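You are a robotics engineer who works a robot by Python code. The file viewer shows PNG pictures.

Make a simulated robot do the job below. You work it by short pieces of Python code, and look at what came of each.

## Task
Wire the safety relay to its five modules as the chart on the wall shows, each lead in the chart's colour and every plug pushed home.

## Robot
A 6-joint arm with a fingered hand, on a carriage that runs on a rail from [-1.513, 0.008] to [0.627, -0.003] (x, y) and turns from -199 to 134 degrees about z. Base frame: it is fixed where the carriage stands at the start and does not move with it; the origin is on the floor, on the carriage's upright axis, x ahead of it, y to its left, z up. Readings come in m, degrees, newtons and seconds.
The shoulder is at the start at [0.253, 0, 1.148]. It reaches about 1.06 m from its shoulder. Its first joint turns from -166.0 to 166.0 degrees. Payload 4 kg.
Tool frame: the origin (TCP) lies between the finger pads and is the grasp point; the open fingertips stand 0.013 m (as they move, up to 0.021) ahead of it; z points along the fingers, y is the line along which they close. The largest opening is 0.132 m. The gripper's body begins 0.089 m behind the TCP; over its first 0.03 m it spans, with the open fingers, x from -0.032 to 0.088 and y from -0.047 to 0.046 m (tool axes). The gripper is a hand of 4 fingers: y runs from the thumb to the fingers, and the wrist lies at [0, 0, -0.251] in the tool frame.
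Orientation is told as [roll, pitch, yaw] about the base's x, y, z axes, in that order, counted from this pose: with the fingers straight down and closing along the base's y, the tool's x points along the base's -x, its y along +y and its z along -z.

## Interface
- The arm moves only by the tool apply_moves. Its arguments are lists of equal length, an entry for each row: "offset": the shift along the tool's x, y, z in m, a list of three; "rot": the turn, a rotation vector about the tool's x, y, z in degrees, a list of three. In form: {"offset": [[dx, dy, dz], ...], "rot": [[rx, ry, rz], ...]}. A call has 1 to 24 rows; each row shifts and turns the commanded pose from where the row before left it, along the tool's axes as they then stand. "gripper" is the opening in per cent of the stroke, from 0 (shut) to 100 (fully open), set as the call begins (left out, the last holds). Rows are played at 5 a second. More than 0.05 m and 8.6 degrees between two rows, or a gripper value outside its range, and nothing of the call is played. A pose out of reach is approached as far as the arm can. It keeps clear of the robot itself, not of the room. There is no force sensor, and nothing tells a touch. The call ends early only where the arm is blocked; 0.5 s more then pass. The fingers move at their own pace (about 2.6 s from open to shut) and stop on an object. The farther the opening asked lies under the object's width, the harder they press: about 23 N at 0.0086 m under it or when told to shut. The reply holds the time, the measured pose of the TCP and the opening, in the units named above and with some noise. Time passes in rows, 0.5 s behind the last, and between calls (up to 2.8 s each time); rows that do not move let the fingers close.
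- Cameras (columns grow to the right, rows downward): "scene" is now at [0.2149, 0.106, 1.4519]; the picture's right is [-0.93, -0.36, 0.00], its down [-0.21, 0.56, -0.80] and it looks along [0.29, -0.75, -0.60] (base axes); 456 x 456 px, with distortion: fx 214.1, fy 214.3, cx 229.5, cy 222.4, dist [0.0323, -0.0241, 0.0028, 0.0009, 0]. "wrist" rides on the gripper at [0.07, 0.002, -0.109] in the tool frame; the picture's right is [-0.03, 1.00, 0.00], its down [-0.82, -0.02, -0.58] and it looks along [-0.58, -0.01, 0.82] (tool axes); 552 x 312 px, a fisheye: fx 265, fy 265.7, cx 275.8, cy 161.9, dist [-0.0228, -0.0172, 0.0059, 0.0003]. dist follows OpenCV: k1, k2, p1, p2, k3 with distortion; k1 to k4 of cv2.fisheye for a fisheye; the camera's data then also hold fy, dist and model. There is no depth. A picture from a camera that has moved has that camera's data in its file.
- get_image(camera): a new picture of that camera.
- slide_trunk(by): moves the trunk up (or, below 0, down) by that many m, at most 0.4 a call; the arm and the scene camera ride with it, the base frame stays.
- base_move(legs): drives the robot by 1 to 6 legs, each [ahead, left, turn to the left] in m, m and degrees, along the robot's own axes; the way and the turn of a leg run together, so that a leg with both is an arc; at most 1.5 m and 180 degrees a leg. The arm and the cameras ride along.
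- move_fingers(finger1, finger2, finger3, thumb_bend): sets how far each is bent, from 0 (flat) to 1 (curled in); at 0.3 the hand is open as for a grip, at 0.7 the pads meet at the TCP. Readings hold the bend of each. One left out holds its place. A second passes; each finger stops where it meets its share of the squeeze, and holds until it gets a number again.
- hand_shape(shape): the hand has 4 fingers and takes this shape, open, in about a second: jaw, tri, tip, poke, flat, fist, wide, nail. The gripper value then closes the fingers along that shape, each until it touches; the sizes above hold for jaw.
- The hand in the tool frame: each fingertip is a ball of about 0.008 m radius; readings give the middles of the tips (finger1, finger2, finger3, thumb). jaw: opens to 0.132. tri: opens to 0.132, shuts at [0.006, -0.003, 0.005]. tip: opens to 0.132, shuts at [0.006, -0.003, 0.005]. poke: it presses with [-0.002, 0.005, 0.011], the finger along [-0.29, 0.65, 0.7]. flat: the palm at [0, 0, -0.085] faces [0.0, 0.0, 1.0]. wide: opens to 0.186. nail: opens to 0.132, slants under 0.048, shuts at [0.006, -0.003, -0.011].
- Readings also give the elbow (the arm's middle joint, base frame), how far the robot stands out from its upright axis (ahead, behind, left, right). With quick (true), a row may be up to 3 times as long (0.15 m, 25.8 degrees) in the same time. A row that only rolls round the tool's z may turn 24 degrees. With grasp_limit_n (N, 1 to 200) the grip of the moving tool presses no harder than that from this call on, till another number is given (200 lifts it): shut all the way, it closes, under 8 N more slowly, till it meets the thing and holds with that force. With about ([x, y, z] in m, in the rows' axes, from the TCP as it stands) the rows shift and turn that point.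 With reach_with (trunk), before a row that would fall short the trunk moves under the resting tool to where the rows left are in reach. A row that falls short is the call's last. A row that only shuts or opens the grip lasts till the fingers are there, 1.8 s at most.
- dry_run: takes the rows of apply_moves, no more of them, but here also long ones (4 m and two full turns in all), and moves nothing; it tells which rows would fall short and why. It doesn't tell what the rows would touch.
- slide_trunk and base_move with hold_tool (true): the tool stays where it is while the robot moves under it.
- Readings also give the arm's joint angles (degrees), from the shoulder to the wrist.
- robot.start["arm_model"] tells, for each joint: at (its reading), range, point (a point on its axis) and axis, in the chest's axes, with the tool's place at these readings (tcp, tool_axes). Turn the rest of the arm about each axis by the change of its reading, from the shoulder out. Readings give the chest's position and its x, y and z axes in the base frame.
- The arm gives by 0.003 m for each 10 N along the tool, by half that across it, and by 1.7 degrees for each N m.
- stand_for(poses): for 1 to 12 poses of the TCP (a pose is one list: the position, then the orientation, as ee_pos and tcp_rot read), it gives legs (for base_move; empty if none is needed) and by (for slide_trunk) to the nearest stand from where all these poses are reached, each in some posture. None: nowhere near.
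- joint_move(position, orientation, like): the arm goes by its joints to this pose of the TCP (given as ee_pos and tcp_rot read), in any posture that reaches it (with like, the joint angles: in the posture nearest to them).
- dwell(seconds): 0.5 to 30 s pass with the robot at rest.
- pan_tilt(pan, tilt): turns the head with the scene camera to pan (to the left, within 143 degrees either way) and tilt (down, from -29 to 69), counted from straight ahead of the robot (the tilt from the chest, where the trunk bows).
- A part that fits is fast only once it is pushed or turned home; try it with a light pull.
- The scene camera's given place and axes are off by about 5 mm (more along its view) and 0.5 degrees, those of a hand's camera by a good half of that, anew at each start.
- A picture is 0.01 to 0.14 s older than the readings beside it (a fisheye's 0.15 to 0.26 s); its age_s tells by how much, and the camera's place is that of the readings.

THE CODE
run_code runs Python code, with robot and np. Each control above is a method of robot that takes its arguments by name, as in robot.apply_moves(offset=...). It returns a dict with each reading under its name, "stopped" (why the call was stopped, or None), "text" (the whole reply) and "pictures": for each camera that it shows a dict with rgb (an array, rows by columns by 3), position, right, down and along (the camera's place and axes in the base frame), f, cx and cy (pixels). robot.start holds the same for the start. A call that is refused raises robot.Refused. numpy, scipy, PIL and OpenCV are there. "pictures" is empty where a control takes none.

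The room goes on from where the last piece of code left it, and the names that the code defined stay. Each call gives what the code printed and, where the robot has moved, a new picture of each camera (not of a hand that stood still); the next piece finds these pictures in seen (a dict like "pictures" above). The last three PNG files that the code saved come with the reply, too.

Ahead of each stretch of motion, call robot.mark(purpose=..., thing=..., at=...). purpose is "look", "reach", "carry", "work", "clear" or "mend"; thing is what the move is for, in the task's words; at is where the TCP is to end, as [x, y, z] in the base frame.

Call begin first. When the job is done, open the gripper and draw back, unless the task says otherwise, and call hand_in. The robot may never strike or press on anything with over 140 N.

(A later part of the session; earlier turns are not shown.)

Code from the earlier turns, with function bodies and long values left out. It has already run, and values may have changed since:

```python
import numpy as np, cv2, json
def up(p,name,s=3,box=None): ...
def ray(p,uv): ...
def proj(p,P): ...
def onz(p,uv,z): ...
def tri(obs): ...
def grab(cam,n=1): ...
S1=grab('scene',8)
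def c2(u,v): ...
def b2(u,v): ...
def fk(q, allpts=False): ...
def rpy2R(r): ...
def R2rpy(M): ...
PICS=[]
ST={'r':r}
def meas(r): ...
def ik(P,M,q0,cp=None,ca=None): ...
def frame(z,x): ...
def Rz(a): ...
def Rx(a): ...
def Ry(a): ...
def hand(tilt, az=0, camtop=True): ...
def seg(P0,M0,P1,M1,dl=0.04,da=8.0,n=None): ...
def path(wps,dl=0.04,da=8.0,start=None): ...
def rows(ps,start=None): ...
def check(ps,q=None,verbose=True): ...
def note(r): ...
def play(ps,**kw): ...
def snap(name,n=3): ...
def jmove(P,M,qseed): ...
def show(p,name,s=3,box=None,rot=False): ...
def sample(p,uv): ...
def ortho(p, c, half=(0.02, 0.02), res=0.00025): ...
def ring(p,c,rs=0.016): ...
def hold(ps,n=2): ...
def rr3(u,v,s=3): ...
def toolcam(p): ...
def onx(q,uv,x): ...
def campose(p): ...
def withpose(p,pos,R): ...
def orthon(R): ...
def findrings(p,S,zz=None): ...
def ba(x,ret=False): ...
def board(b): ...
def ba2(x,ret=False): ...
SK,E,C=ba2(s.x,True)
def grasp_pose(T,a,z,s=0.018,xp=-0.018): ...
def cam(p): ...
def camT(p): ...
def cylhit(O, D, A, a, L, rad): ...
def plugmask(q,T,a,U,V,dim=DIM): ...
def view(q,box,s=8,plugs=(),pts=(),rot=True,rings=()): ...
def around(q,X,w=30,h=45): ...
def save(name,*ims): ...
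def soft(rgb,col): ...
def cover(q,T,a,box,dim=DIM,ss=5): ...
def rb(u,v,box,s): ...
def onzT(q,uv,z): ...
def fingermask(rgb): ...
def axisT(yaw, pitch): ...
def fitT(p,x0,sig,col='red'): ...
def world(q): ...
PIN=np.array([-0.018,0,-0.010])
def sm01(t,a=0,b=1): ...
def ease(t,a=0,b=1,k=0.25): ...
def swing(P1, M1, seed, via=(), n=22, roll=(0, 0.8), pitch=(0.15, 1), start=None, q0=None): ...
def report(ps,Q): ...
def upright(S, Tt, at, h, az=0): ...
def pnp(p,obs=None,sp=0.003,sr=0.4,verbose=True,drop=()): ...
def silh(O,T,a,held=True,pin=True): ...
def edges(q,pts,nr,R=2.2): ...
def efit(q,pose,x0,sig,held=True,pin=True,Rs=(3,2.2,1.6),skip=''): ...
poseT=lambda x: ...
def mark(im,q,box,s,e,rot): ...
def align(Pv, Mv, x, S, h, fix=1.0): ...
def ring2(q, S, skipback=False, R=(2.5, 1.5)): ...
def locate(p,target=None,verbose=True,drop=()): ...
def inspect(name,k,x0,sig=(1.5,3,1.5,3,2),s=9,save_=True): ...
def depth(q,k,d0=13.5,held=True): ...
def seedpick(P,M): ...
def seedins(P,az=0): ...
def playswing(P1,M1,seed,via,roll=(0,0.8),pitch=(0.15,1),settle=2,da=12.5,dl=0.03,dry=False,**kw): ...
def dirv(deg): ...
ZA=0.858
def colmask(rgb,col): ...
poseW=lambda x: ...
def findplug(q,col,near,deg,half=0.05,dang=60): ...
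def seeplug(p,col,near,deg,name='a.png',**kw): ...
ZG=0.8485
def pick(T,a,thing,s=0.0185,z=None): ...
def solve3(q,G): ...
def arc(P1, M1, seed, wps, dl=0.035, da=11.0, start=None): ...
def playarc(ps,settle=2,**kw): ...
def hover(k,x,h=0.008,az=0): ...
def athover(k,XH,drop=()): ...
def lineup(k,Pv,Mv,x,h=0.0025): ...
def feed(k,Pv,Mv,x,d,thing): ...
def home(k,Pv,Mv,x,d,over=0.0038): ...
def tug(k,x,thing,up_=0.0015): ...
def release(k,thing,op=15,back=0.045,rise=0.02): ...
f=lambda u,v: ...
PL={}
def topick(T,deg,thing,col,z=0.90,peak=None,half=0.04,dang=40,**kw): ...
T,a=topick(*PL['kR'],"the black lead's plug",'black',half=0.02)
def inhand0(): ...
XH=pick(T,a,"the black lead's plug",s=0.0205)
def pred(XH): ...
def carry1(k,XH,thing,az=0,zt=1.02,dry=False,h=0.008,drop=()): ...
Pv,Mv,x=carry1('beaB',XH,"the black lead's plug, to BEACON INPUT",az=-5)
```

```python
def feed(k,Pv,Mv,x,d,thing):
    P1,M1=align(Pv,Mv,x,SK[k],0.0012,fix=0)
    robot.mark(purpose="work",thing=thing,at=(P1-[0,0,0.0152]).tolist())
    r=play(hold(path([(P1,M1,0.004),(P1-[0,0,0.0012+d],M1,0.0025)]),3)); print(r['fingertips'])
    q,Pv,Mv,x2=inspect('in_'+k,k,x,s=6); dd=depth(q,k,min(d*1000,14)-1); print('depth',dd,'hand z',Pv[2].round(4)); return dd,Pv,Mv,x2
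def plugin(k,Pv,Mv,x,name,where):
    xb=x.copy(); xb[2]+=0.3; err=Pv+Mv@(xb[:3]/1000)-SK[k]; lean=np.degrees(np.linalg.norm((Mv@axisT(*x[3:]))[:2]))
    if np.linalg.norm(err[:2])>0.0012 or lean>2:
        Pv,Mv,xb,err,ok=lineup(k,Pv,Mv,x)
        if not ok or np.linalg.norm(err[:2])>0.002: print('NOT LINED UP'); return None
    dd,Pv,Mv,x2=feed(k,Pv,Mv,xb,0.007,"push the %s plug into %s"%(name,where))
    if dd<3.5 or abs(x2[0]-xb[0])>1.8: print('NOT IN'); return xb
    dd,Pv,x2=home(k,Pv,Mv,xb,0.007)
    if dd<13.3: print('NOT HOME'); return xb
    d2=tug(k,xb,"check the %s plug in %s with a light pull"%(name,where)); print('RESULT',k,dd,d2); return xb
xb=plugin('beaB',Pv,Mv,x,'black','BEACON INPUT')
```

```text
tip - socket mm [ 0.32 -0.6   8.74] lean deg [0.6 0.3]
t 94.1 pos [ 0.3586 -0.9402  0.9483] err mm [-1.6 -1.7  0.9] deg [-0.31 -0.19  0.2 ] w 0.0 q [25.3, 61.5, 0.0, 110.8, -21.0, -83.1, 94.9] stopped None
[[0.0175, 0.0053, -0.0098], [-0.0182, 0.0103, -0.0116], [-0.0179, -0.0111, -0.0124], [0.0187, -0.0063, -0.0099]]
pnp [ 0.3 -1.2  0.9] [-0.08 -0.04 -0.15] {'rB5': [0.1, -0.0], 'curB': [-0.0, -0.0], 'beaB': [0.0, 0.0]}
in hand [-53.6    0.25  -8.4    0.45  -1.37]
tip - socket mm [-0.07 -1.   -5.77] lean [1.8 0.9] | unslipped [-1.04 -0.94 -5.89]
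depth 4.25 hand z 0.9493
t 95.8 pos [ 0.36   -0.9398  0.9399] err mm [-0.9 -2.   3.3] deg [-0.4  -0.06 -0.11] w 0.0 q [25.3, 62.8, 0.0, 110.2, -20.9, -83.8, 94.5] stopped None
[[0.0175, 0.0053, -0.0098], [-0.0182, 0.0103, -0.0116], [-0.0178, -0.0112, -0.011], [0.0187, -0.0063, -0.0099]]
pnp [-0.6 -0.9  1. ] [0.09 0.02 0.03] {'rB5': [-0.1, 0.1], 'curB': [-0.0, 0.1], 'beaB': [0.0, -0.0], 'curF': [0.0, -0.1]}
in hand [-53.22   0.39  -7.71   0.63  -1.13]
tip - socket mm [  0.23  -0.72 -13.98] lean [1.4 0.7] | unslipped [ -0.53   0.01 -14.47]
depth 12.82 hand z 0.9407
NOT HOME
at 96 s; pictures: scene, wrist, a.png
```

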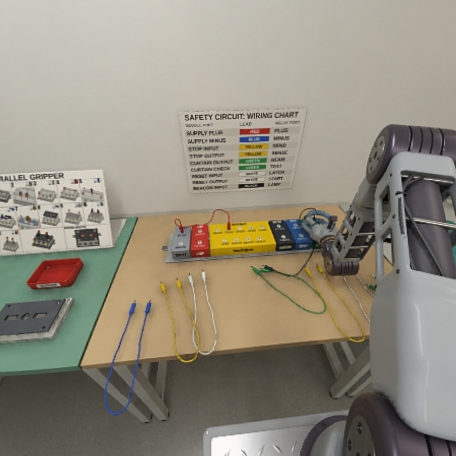

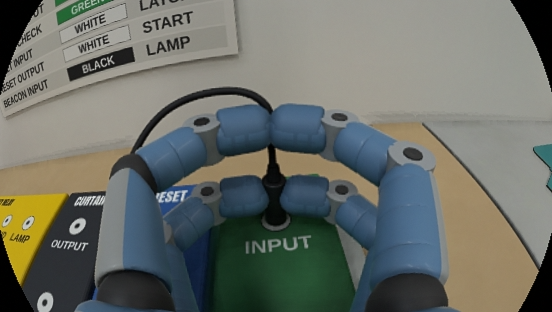

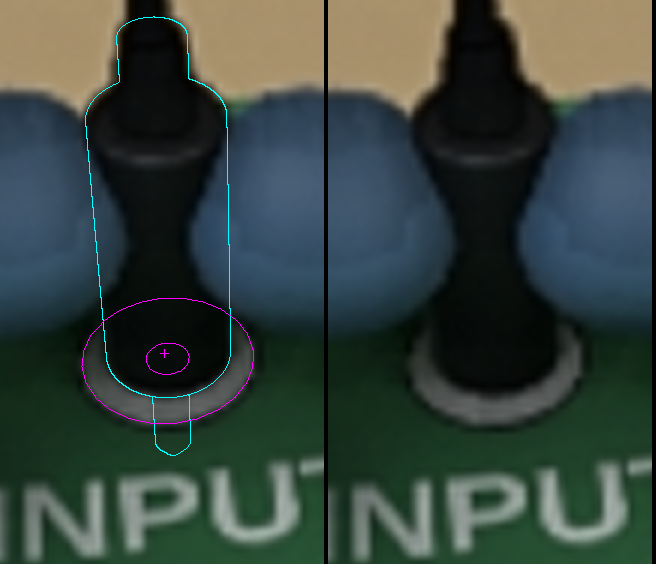

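```python
def press(k,x,d=0.0015):
    r=play(hold(path([(ST['P']-[0,0,d],None)]),3)); print(r['fingertips'])
    q,Pv,Mv,x2=inspect('press_'+k,k,x,s=6); dd=depth(q,k); print('depth',dd,'hand z',Pv[2].round(4)); return dd
press('beaB',xb)
```

```text
t 96.7 pos [ 0.3596 -0.9396  0.9392] err mm [-1.3 -1.8  4.1] deg [-0.33  0.02  0.19] w 0.0 q [25.3, 62.9, 0.0, 110.1, -20.9, -83.8, 94.5] stopped None
[[0.0175, 0.0053, -0.0098], [-0.0182, 0.0103, -0.0116], [-0.0178, -0.0112, -0.011], [0.0187, -0.0063, -0.0099]]
pnp [ 0.1 -1.4  0.3] [ 0.05 -0.1  -0.32] {'rB5': [0.0, 0.1], 'curB': [0.0, -0.0], 'beaB': [0.0, 0.0], 'curF': [-0.0, -0.1]}
in hand [-53.     0.4   -8.29   0.75  -1.66]
tip - socket mm [  0.16  -0.4  -15.07] lean [1.3 1.3] | unslipped [ -0.63  -0.24 -15.78]
depth 14.13 hand z 0.9394
at 97 s; pictures: scene, wrist, a.png
```

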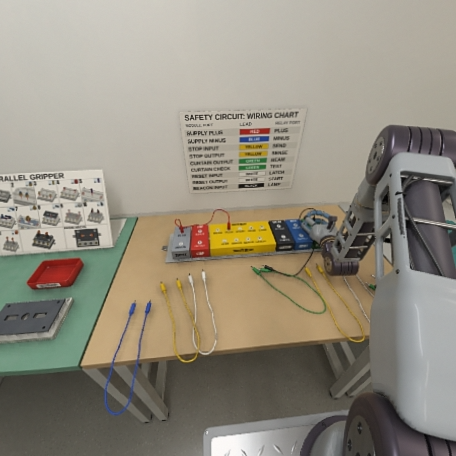

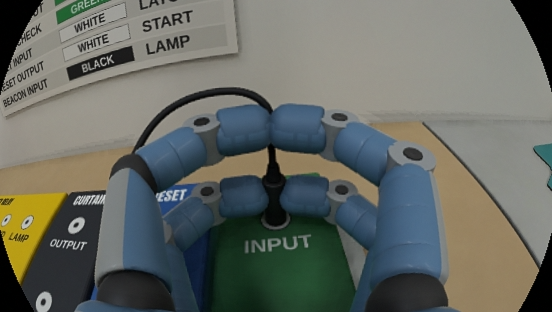

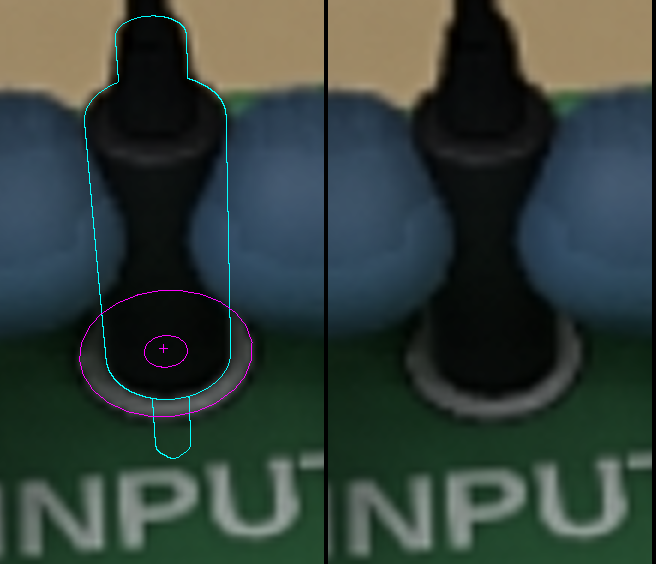

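```python
dd=press('beaB',xb,0.001)
if dd<14.6: tug('beaB',xb,"check the black plug in BEACON INPUT with a light pull")
```

```text
t 97.6 pos [ 0.3597 -0.9394  0.9392] err mm [-1.2 -1.6  5.1] deg [-0.37  0.04 -0.01] w 0.0 q [25.3, 62.9, 0.0, 110.1, -20.9, -83.9, 94.5] stopped None
[[0.0175, 0.0053, -0.0098], [-0.0182, 0.0103, -0.0116], [-0.0178, -0.0112, -0.011], [0.0187, -0.0063, -0.0099]]
pnp [-0.2 -1.3  0.5] [ 0.05 -0.04 -0.12] {'rB5': [-0.0, 0.0], 'curB': [-0.0, 0.0], 'beaB': [0.0, 0.0], 'curF': [0.0, -0.1]}
in hand [-53.05   0.48  -8.01   0.84  -1.46]
tip - socket mm [  0.09  -0.44 -14.97] lean [1.2 1. ] | unslipped [ -0.59  -0.01 -15.64]
depth 14.04 hand z 0.9396
t 98.2 pos [ 0.3597 -0.9394  0.9394] err mm [-1.2 -1.6  0.5] deg [-0.17 -0.11 -0.  ] w 0.0 q [25.2, 62.7, 0.0, 110.2, -20.9, -83.6, 94.5] stopped None
t 99.8 pos [ 0.361  -0.9379  0.9399] err mm [ 0.1 -0.1 -0.8] deg [-0.2  -0.11 -0.  ] w 0.0 q [25.3, 62.5, 0.0, 110.5, -20.9, -83.7, 94.4] stopped None
[[0.0178, 0.006, -0.0091], [-0.0181, 0.0116, -0.0111], [-0.0178, -0.0112, -0.011], [0.0187, -0.0071, -0.0097]]
pnp [-1.  -1.9  1.2] [ 0.07  0.06 -0.12] {'rB5': [0.0, 0.1], 'curB': [-0.0, 0.0], 'beaB': [0.0, 0.0], 'curF': [-0.0, -0.1]}
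after pull: depth 13.83 hand z 0.941
at 100 s; pictures: scene, wrist, a.png, b.png
```

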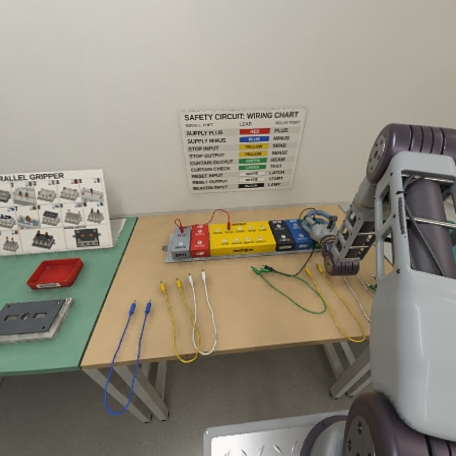

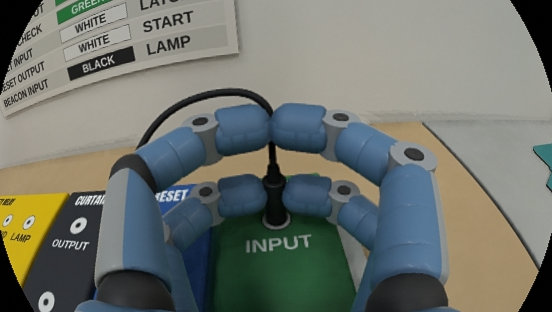

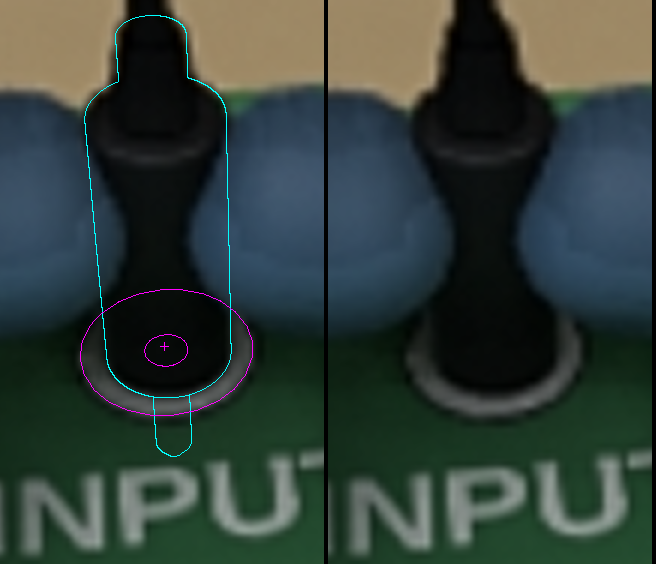

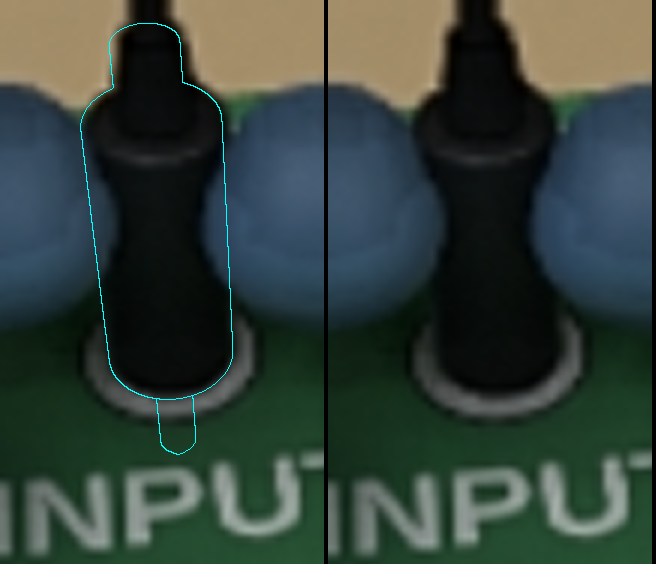

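```python
release('beaB',"the black plug in BEACON INPUT")
def scenezoom(box,s=8,name='b.png',n=4):
    sc=grab('scene',n); up(sc,name,s,box); return sc
sc=scenezoom((235,195,375,335),7)
```

```text
t 102.6 pos [ 0.3653 -0.8951  0.9608] err mm [ 0.4 -2.1  0.1] deg [-0.18  0.09 -0.  ] w 0.0182 q [27.3, 58.7, 0.0, 118.8, -22.8, -87.9, 92.9] stopped None
[[0.0184, 0.0174, -0.0114], [-0.0179, 0.0181, -0.011], [-0.0184, -0.0186, -0.0104], [0.0171, -0.0178, -0.0115]]
pnp [-1.6 -1.1  1.7] [ 0.04  0.02 -0.18] {'rB3': [-0.0, 0.1], 'rB4': [0.1, -0.0], 'rB5': [0.0, 0.1], 'beaB': [0.0, -0.0], 'rF4': [-0.1, -0.1]}
depth 13.37
at 103 s; pictures: scene, wrist, a.png, b.png
```

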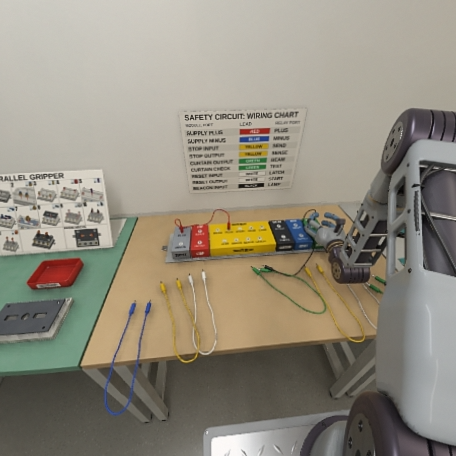

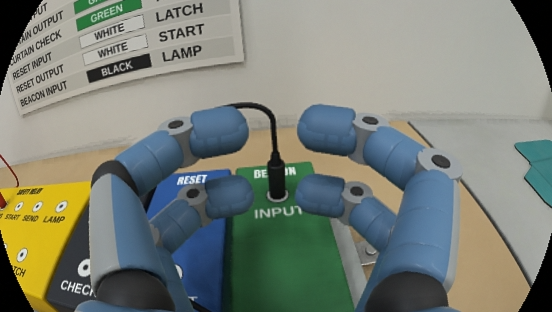

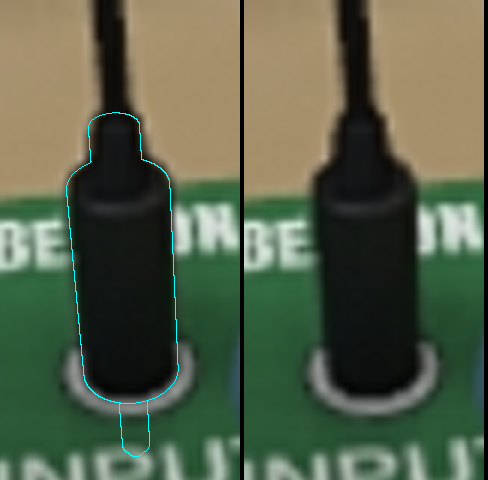

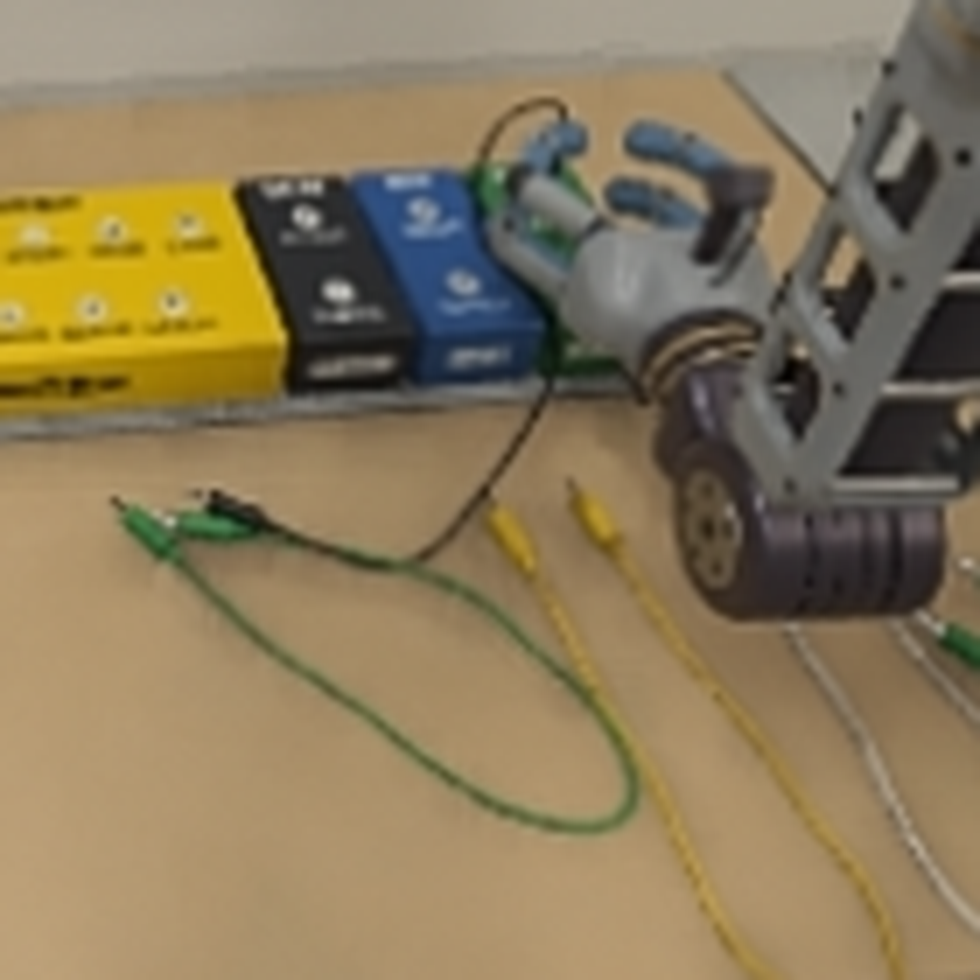

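```python
def fromscene(sc,box,s,tip,rear):
    A,B=onz(sc,[(box[0]+tip[0]/s-.5,box[1]+tip[1]/s-.5),(box[0]+rear[0]/s-.5,box[1]+rear[1]/s-.5)],0.853); d=A-B
    T=np.r_[A[:2]+[-0.004,0.004],ZA]; deg=np.degrees(np.arctan2(d[1],d[0])); print(T,deg,np.linalg.norm(d)); return T,deg
T,deg=fromscene(sc,(235,195),7,(195,494),(270,523))
T,a=topick(T,deg,"the black lead's second plug",'black',z=0.905,half=0.02)
show(PICS[-1],'b.png',5,(176,0,376,200),rot=True)
```

```text
[ 0.6015 -0.7739  0.858 ] -33.35025888131272 0.04006463967281544
t 106.2 pos [ 0.5371 -0.7758  0.9535] err mm [-1.4  1.   0.3] deg [0.01 0.2  0.05] w 0.0183 q [5.2, 27.0, 0.0, 126.8, -6.9, 4.4, -37.9] stopped None
t 109.1 pos [ 0.5569 -0.7468  0.9052] err mm [-0.7 -1.7  0.2] deg [ 0.03 -0.14  0.15] w 0.0183 q [3.7, 35.5, 0.0, 116.4, 0.5, 28.0, -151.4] stopped None
black plug [ 605.5 -777.1  -38.4] score 303 in tool [-57.2   1.2  47.3]
at 109 s; pictures: scene, wrist, a.png, b.png
```

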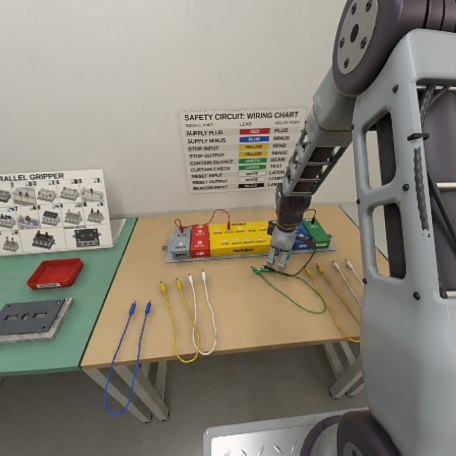

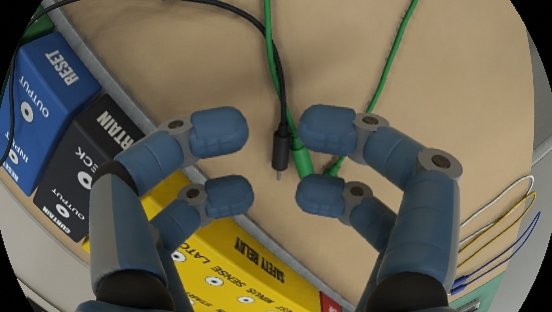

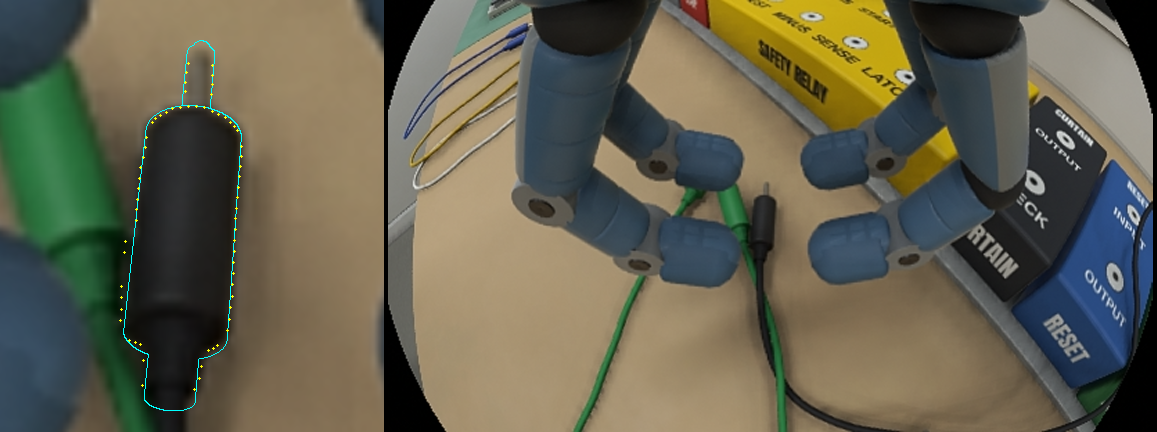

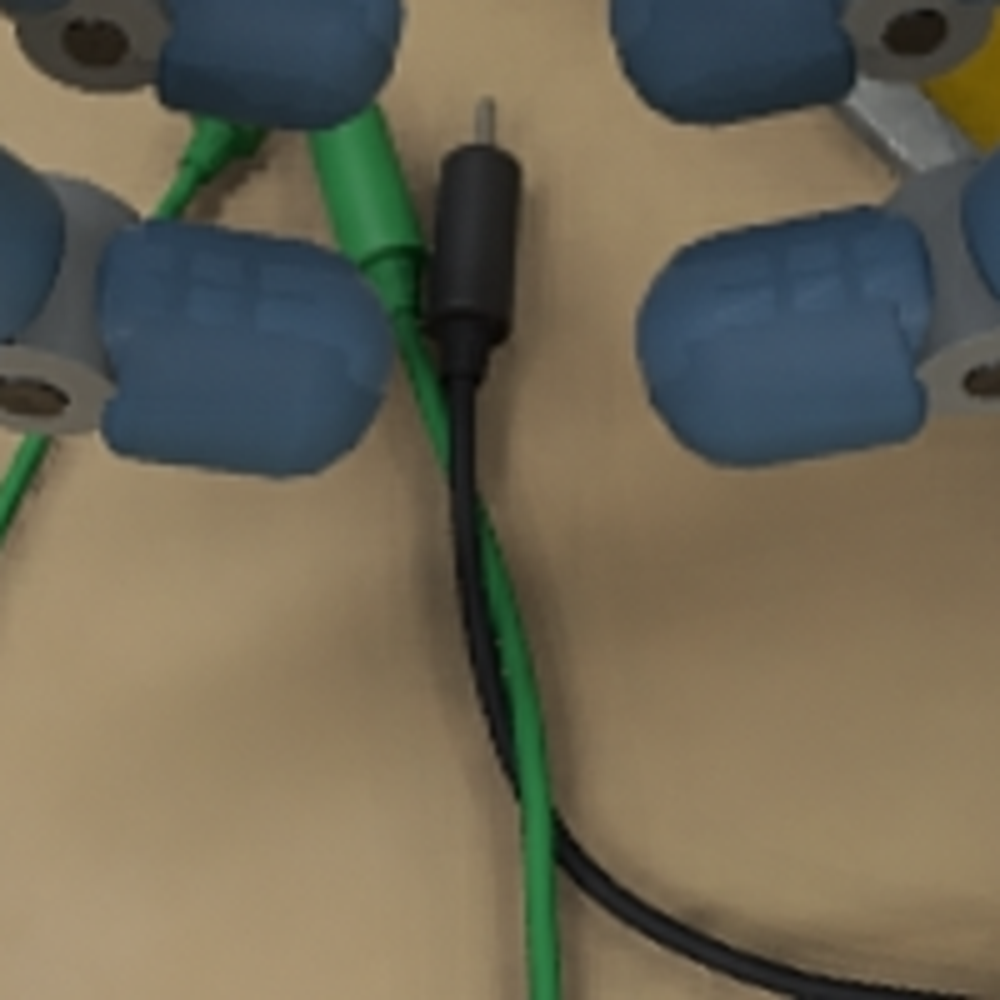

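```python
def topview(q,c,half,res=0.0002,z=None,grid=0.01):
    im,X,Y=ortho(q,[c[0],c[1],ZA if z is None else z],half,res); im=im.copy()
    for x in np.arange(np.ceil(X.min()/0.02)*0.02,X.max(),0.02):
        u=int((X.max()-x)/res); cv2.line(im,(u,0),(u,8),(255,0,255),1); cv2.putText(im,'%.2f'%x,(u-14,20),0,0.4,(255,0,255),1)
        for y in np.arange(np.ceil(Y.min()/0.02)*0.02,Y.max(),0.02):
            v=int((y-Y.min())/res); cv2.circle(im,(u,v),1,(255,0,255),-1); cv2.putText(im,'%.2f'%y,(0,v+4),0,0.4,(255,0,255),1)
    return im
pp=PICS[-1]; save('a.png',topview(cam(pp),(0.57,-0.745),(0.10,0.085)))
sc=scenezoom((240,250,300,295),14)
```

```text
at 109 s; pictures: a.png, b.png
```

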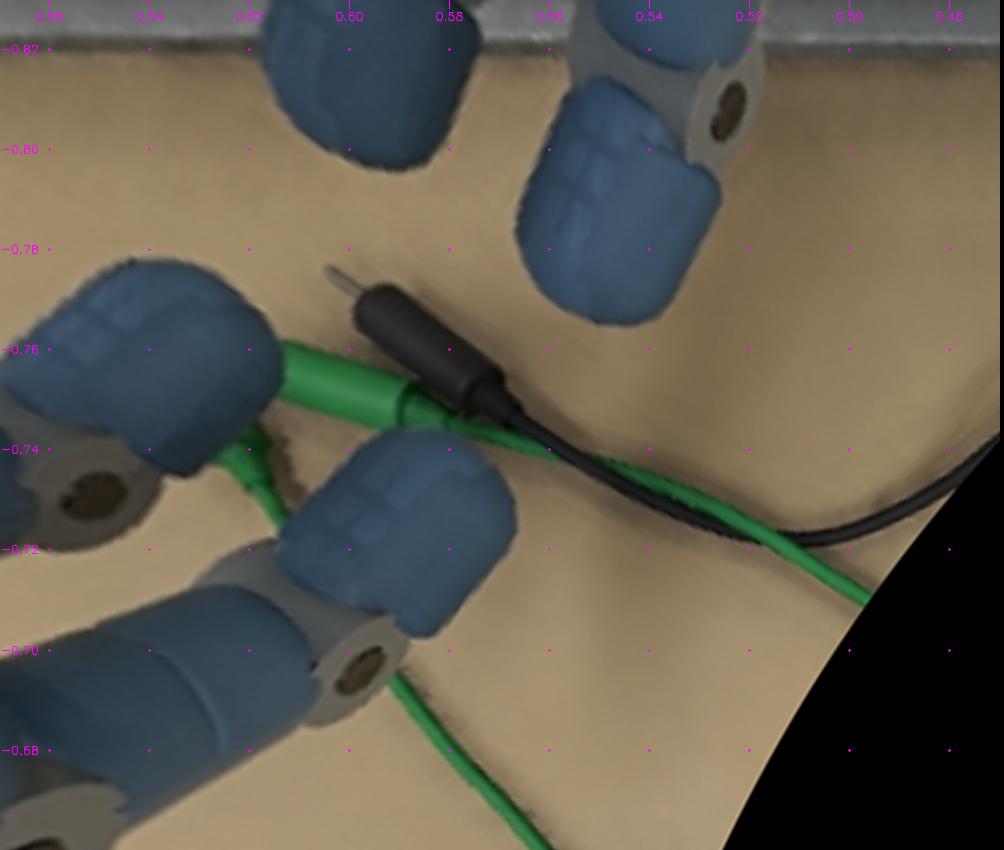

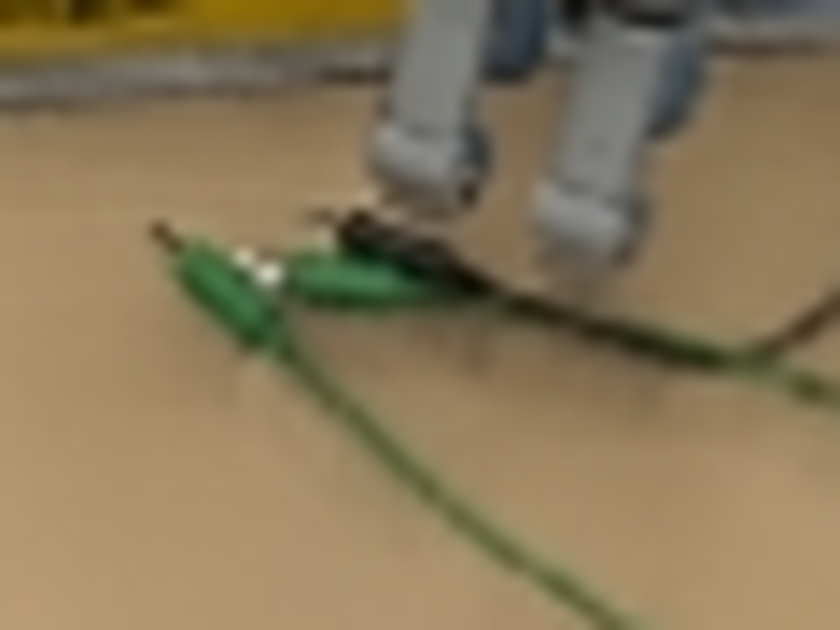

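```python
pts=[(400,565),(440,582),(470,598),(505,628),(540,660),(600,712),(635,780)]
W=onz(S1,[(235+u/7-.5,195+v/7-.5) for u,v in pts],0.849)+[-0.004,0.004,0]; print(W)
def cordpose(G,deg,z):
    M=frame([0,0,-1],-dirv(deg)); P=np.r_[G[:2],0]+M[:,0]*0.018; P[2]=z; return P,M
P1,M1=cordpose(np.array([0.489,-0.702]),-52,0.885)
robot.mark(purpose="mend",thing="the green cord twisted round the black lead",at=[P1[0],P1[1],0.848])
r=play(hold(path([(P1,M1,0.02)]),3),gripper=11); print(r['fingertips'])
pp=snap('cord'); save('a.png',topview(cam(pp),(0.50,-0.70),(0.085,0.085),z=0.855))
```

```text
[[ 0.5097 -0.7236  0.849 ]
 [ 0.4937 -0.7119  0.849 ]
 [ 0.4826 -0.7015  0.849 ]
 [ 0.4724 -0.6835  0.849 ]
 [ 0.463  -0.6651  0.849 ]
 [ 0.4471 -0.6366  0.849 ]
 [ 0.4464 -0.6036  0.849 ]]
t 111.0 pos [ 0.4768 -0.6879  0.8861] err mm [-1.1 -0.1  1.1] deg [ 0.26 -0.17  0.4 ] w 0.0133 q [14.4, 34.8, 0.0, 123.9, 0.3, 21.5, -143.6] stopped None
[[0.0171, 0.0149, -0.0106], [-0.018, 0.0153, -0.0114], [-0.0172, -0.0148, -0.0112], [0.0178, -0.0152, -0.0096]]
at 111 s; pictures: scene, wrist, a.png
```

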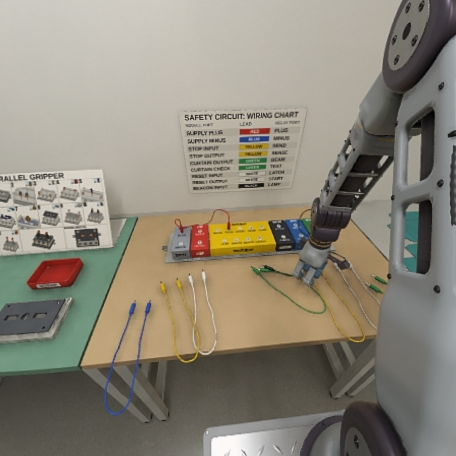

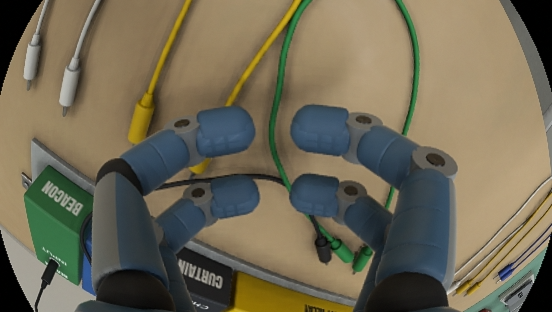

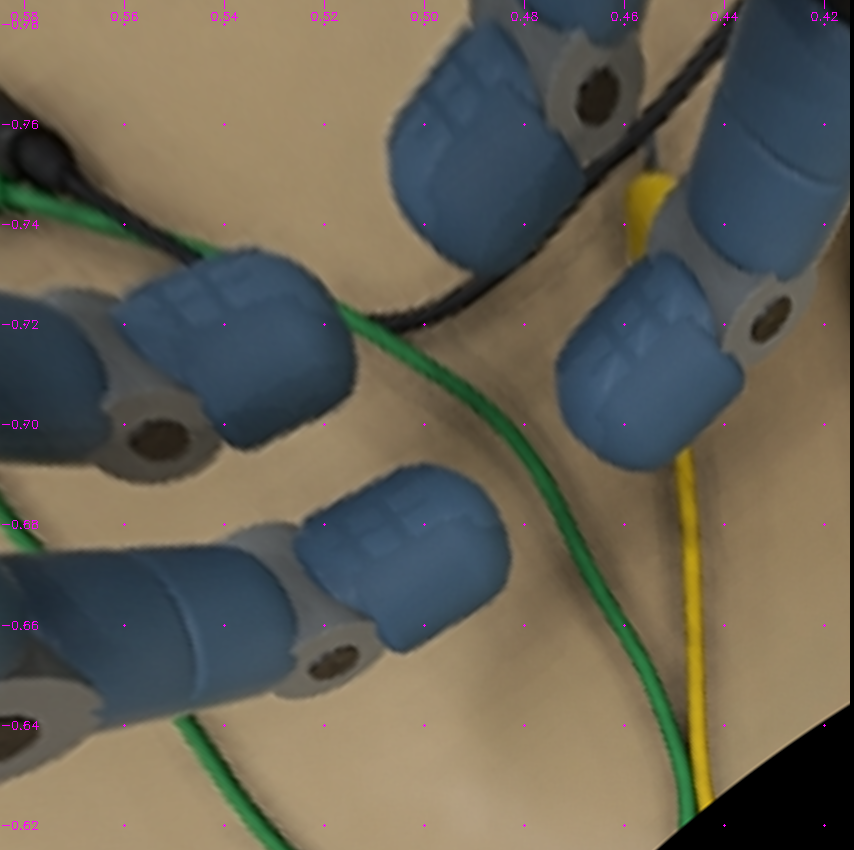

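```python
P1,M1=cordpose(np.array([0.4918,-0.7068]),-47,0.8478); P1[:2]+=(ST['P']-pp['P'])[:2]*0.5
r=play(path([(P1+[0,0,0.012],M1,0.012),(P1,M1,0.004)])+[(P1,M1)]); print(r['fingertips'])
r=play([(P1,M1)]*3,gripper=0,grasp_limit_n=15); print(r['fingertips'])
r=play(hold(path([(P1+[0.004,-0.006,0.02],M1,0.008),(P1+[0.012,-0.022,0.05],M1,0.012)]),2)); print(r['fingertips'])
sc=scenezoom((235,215,345,325),7)
```

```text
t 112.6 pos [ 0.4792 -0.6939  0.8496] err mm [-0.9 -0.3  1.8] deg [-0.   -0.14  0.1 ] w 0.0134 q [13.9, 39.9, 0.0, 122.8, 0.4, 17.3, -147.9] stopped None
[[0.0171, 0.0149, -0.0106], [-0.018, 0.0153, -0.0114], [-0.0172, -0.0148, -0.0112], [0.0174, -0.0147, -0.0103]]
t 114.2 pos [ 0.4792 -0.6938  0.8499] err mm [-0.9 -0.2  2.1] deg [ 0.07 -0.07  0.1 ] w 0.0001 q [13.9, 39.9, 0.0, 122.9, 0.3, 17.3, -147.8] stopped None
[[0.0184, 0.0062, -0.0097], [-0.0182, 0.006, -0.009], [-0.0184, -0.0072, -0.0109], [0.0178, -0.0069, -0.0083]]
t 115.9 pos [ 0.492  -0.7149  0.8984] err mm [-0.1  0.7  0.6] deg [ 0.07 -0.07  0.1 ] w 0.0001 q [11.8, 34.8, 0.0, 120.0, 0.3, 25.3, -145.6] stopped None
[[0.0184, 0.0062, -0.0097], [-0.0182, 0.006, -0.009], [-0.0184, -0.0072, -0.0109], [0.0178, -0.0069, -0.0083]]
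at 116 s; pictures: scene, wrist, b.png
```

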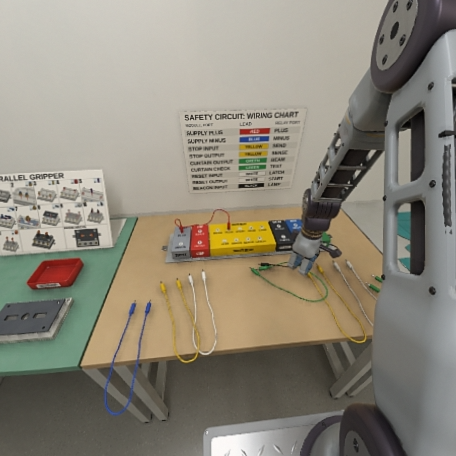

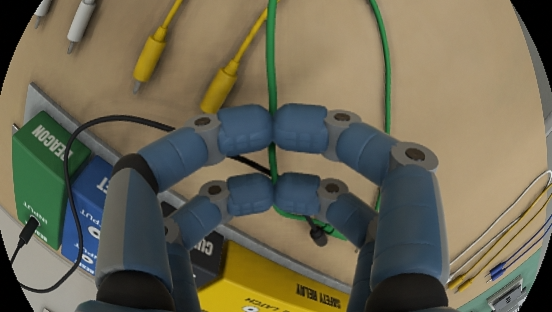

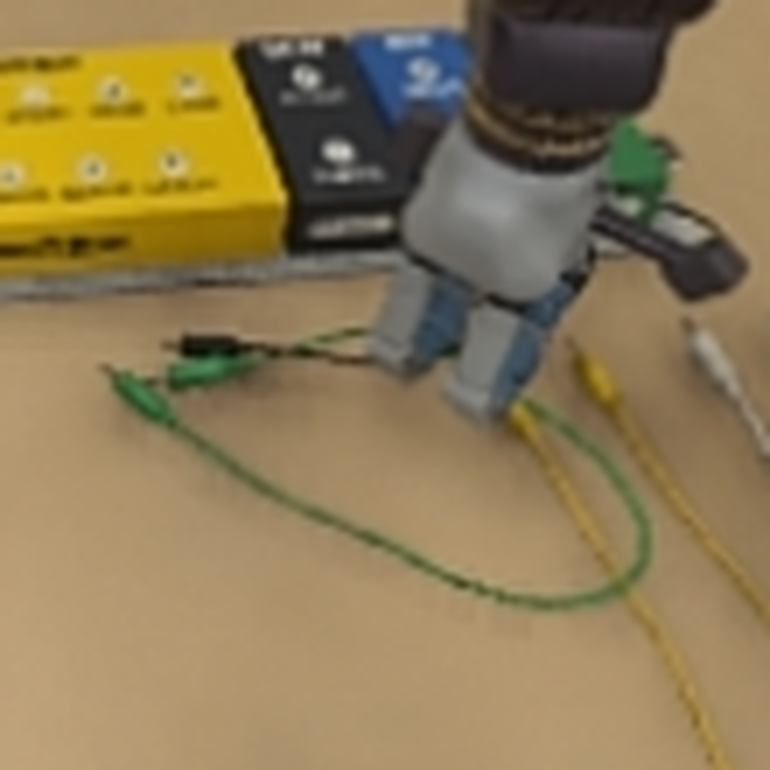

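```python
r=play(hold(path([(np.array([0.505,-0.735,0.96]),None,0.018),(np.array([0.52,-0.745,1.035]),None,0.018)]),4))
sc=scenezoom((225,195,335,325),7)
```

```text
t 118.6 pos [ 0.5185 -0.7469  1.0361] err mm [-1.5 -1.9  1.1] deg [-0.   -0.14  0.1 ] w 0.0001 q [8.0, 22.7, 0.0, 112.1, 0.2, 45.3, -141.7] stopped None
at 119 s; pictures: scene, wrist, b.png
```

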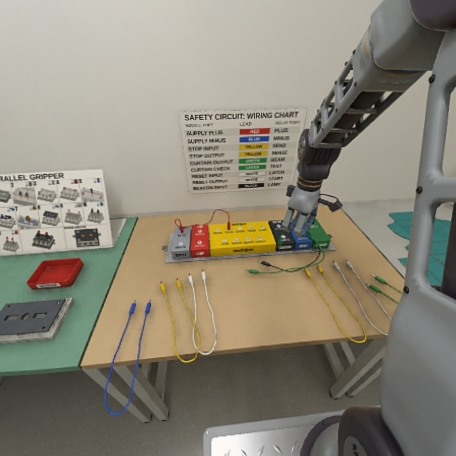

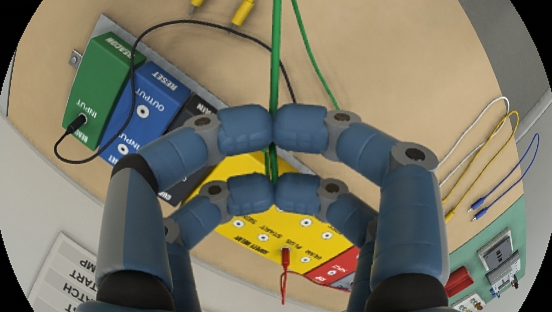

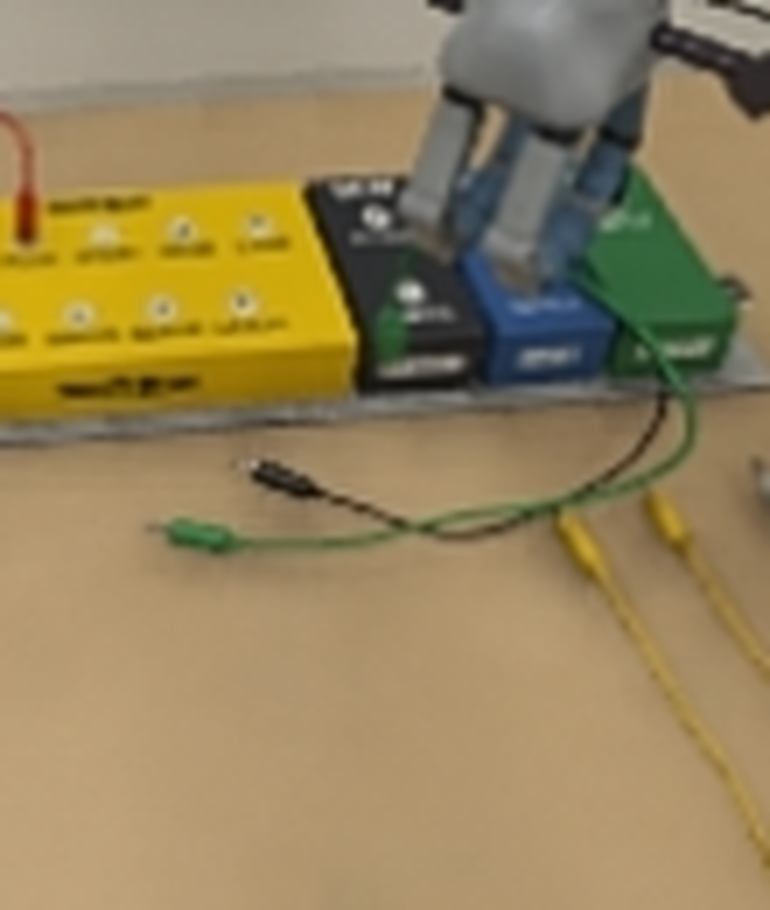

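```python
Mg=frame([0,0,-1],-dirv(-37))
robot.mark(purpose="mend",thing="lay the freed green strand down",at=[0.54,-0.575,0.856])
ps=path([(np.array([0.585,-0.635,1.015]),Mg,0.02),(np.array([0.585,-0.615,0.96]),Mg,0.015),(np.array([0.565,-0.595,0.90]),Mg,0.015),(np.array([0.54,-0.575,0.856]),Mg,0.014)])
r=play(hold(ps,1))
r=play([(ST['P'],Mg)]*2+hold(path([(ST['P']+[0,0,0.045],None,0.015)]),2),gripper=15,grasp_limit_n=200); print(r['fingertips'])
sc=scenezoom((215,235,345,355),7)
```

```text
t 123.1 pos [ 0.5391 -0.5767  0.8581] err mm [-0.9 -1.7  2.1] deg [ 0.1 -0.2  0.1] w 0.0001 q [9.0, 32.9, 0.0, 143.8, 4.6, 3.3, -157.3] stopped None
t 125.3 pos [ 0.5384 -0.5751  0.9028] err mm [-1.6 -0.1  1.8] deg [-0.12 -0.16  0.3 ] w 0.0206 q [9.0, 24.9, 0.0, 144.3, 1.4, 10.8, -154.0] stopped None
[[0.0178, 0.0176, -0.0113], [-0.0183, 0.018, -0.0111], [-0.0176, -0.0174, -0.0114], [0.018, -0.018, -0.0116]]
at 125 s; pictures: scene, wrist, b.png
```

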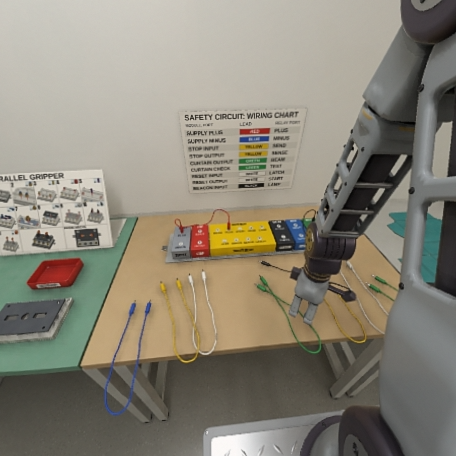

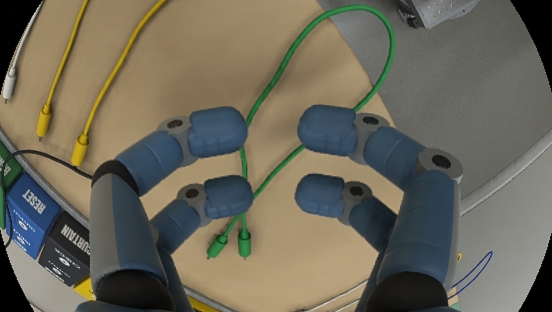

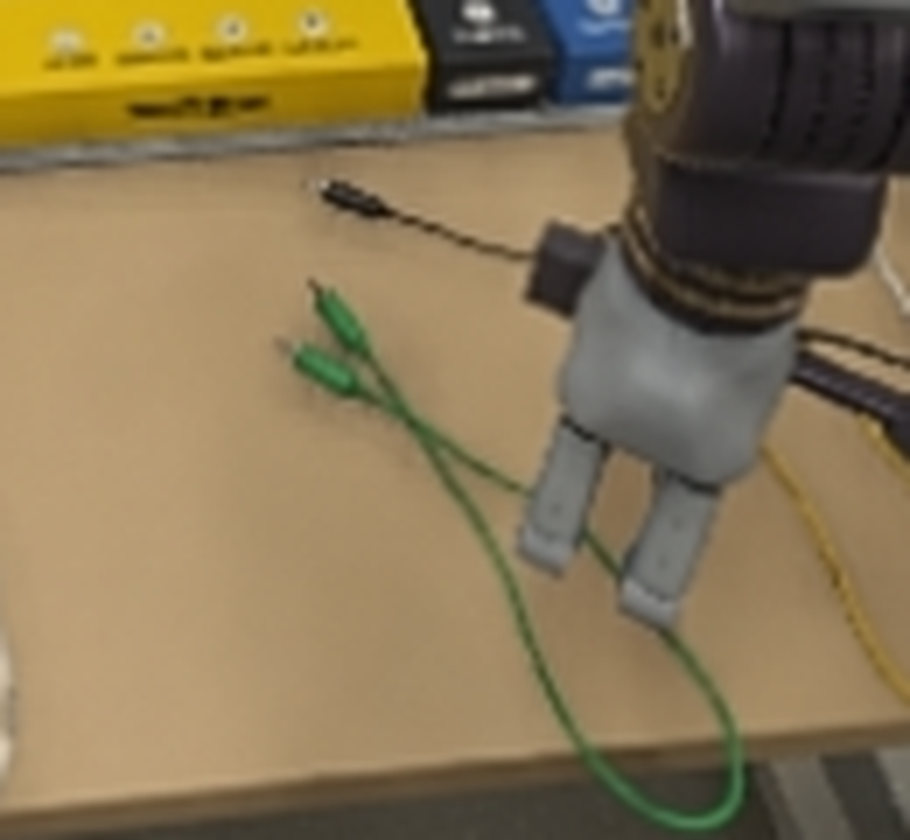

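```python
pp=snap('greens'); save('a.png',topview(cam(pp),(0.60,-0.66),(0.07,0.07),res=0.00025))
```

```text
at 125 s; pictures: a.png
```

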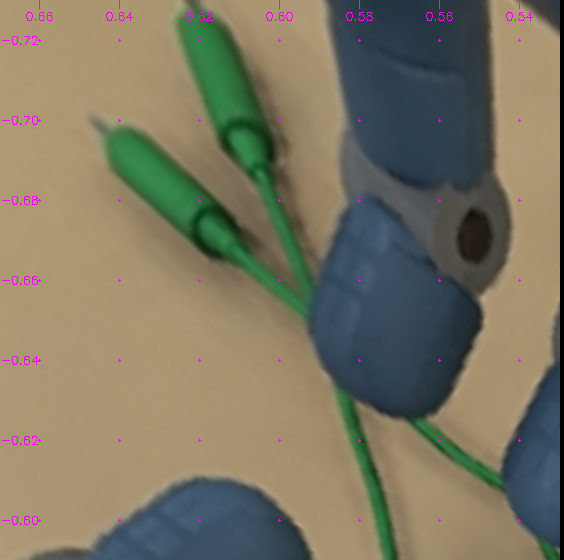

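```python
q=cam(pp); m=colmask(pp['rgb'],'green')
for v in (80,90,100,110,120,150,160,170,210,220):
    us=np.where(m[v,225:285])[0]+225
    if len(us): print(v,us,onz(q,[(us[us<us.min()+7].mean(),v)],0.854)[0])
```

```text
80 [271 272 273 274 275 276 277] [ 0.5221 -0.5624  0.854 ]
90 [264 265 266 267 268 269 270] [ 0.5247 -0.5699  0.854 ]
100 [257 258 259 260 261 262 263] [ 0.5272 -0.5777  0.854 ]
110 [251 252 253 254 255 256] [ 0.53   -0.5855  0.854 ]
120 [245 246 247 248 249 250 251] [ 0.5332 -0.593   0.854 ]
150 [239 240 241 242 243] [ 0.5479 -0.6126  0.854 ]
160 [241 242 243 244 245 246 284] [ 0.5555 -0.617   0.854 ]
170 [243 244 245 246 273 274 275 276 277 278 279] [ 0.5627 -0.6226  0.854 ]
220 [232 233 234 235 236 237 241 242 243 244 245] [ 0.5986 -0.6677  0.854 ]
at 125 s; pictures: none, as the robot has not moved
```

```python
P1,M1=cordpose(np.array([0.555,-0.617]),-48,0.8472); P1[:2]+=(ST['P']-pp['P'])[:2]*0.5
robot.mark(purpose="mend",thing="part the two green plugs",at=P1.tolist())
r=play(path([(P1+[0,0,0.012],M1,0.012),(P1,M1,0.004)])+[(P1,M1)],gripper=11); print(r['fingertips'])
r=play([(P1,M1)]*3,gripper=0,grasp_limit_n=15); print(r['fingertips'])
Mg=frame([0,0,-1],-dirv(-62))
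r=play(hold(path([(P1+[0.003,-0.005,0.02],M1,0.01),(P1+[0.035,-0.04,0.12],M1,0.022),(np.array([0.68,-0.665,0.985]),Mg,0.022)]),2))
sc=scenezoom((195,215,325,355),6)
```

```text
t 127.6 pos [ 0.5428 -0.6046  0.8485] err mm [-1.  -1.   1.3] deg [ 0.06 -0.22  0.4 ] w 0.014 q [7.5, 35.5, 0.0, 139.3, 2.5, 5.4, -142.9] stopped None
[[0.0178, 0.0152, -0.0106], [-0.0189, 0.0146, -0.011], [-0.018, -0.0149, -0.0108], [0.0182, -0.0151, -0.0098]]
t 129.2 pos [ 0.5428 -0.6053  0.8481] err mm [-1.  -1.7  0.9] deg [ 0.13 -0.29  0.3 ] w 0.0 q [7.6, 35.4, 0.0, 139.3, 2.9, 5.5, -143.3] stopped None
[[0.018, 0.006, -0.0101], [-0.018, 0.0069, -0.01], [-0.018, -0.0052, -0.0097], [0.0186, -0.0058, -0.0092]]
t 132.5 pos [ 0.6796 -0.665   0.9858] err mm [-0.4  0.   0.8] deg [0.09 0.05 0.5 ] w 0.0 q [-12.8, 20.0, 0.0, 127.5, 0.0, 32.7, -106.1] stopped None
at 133 s; pictures: scene, wrist, b.png
```

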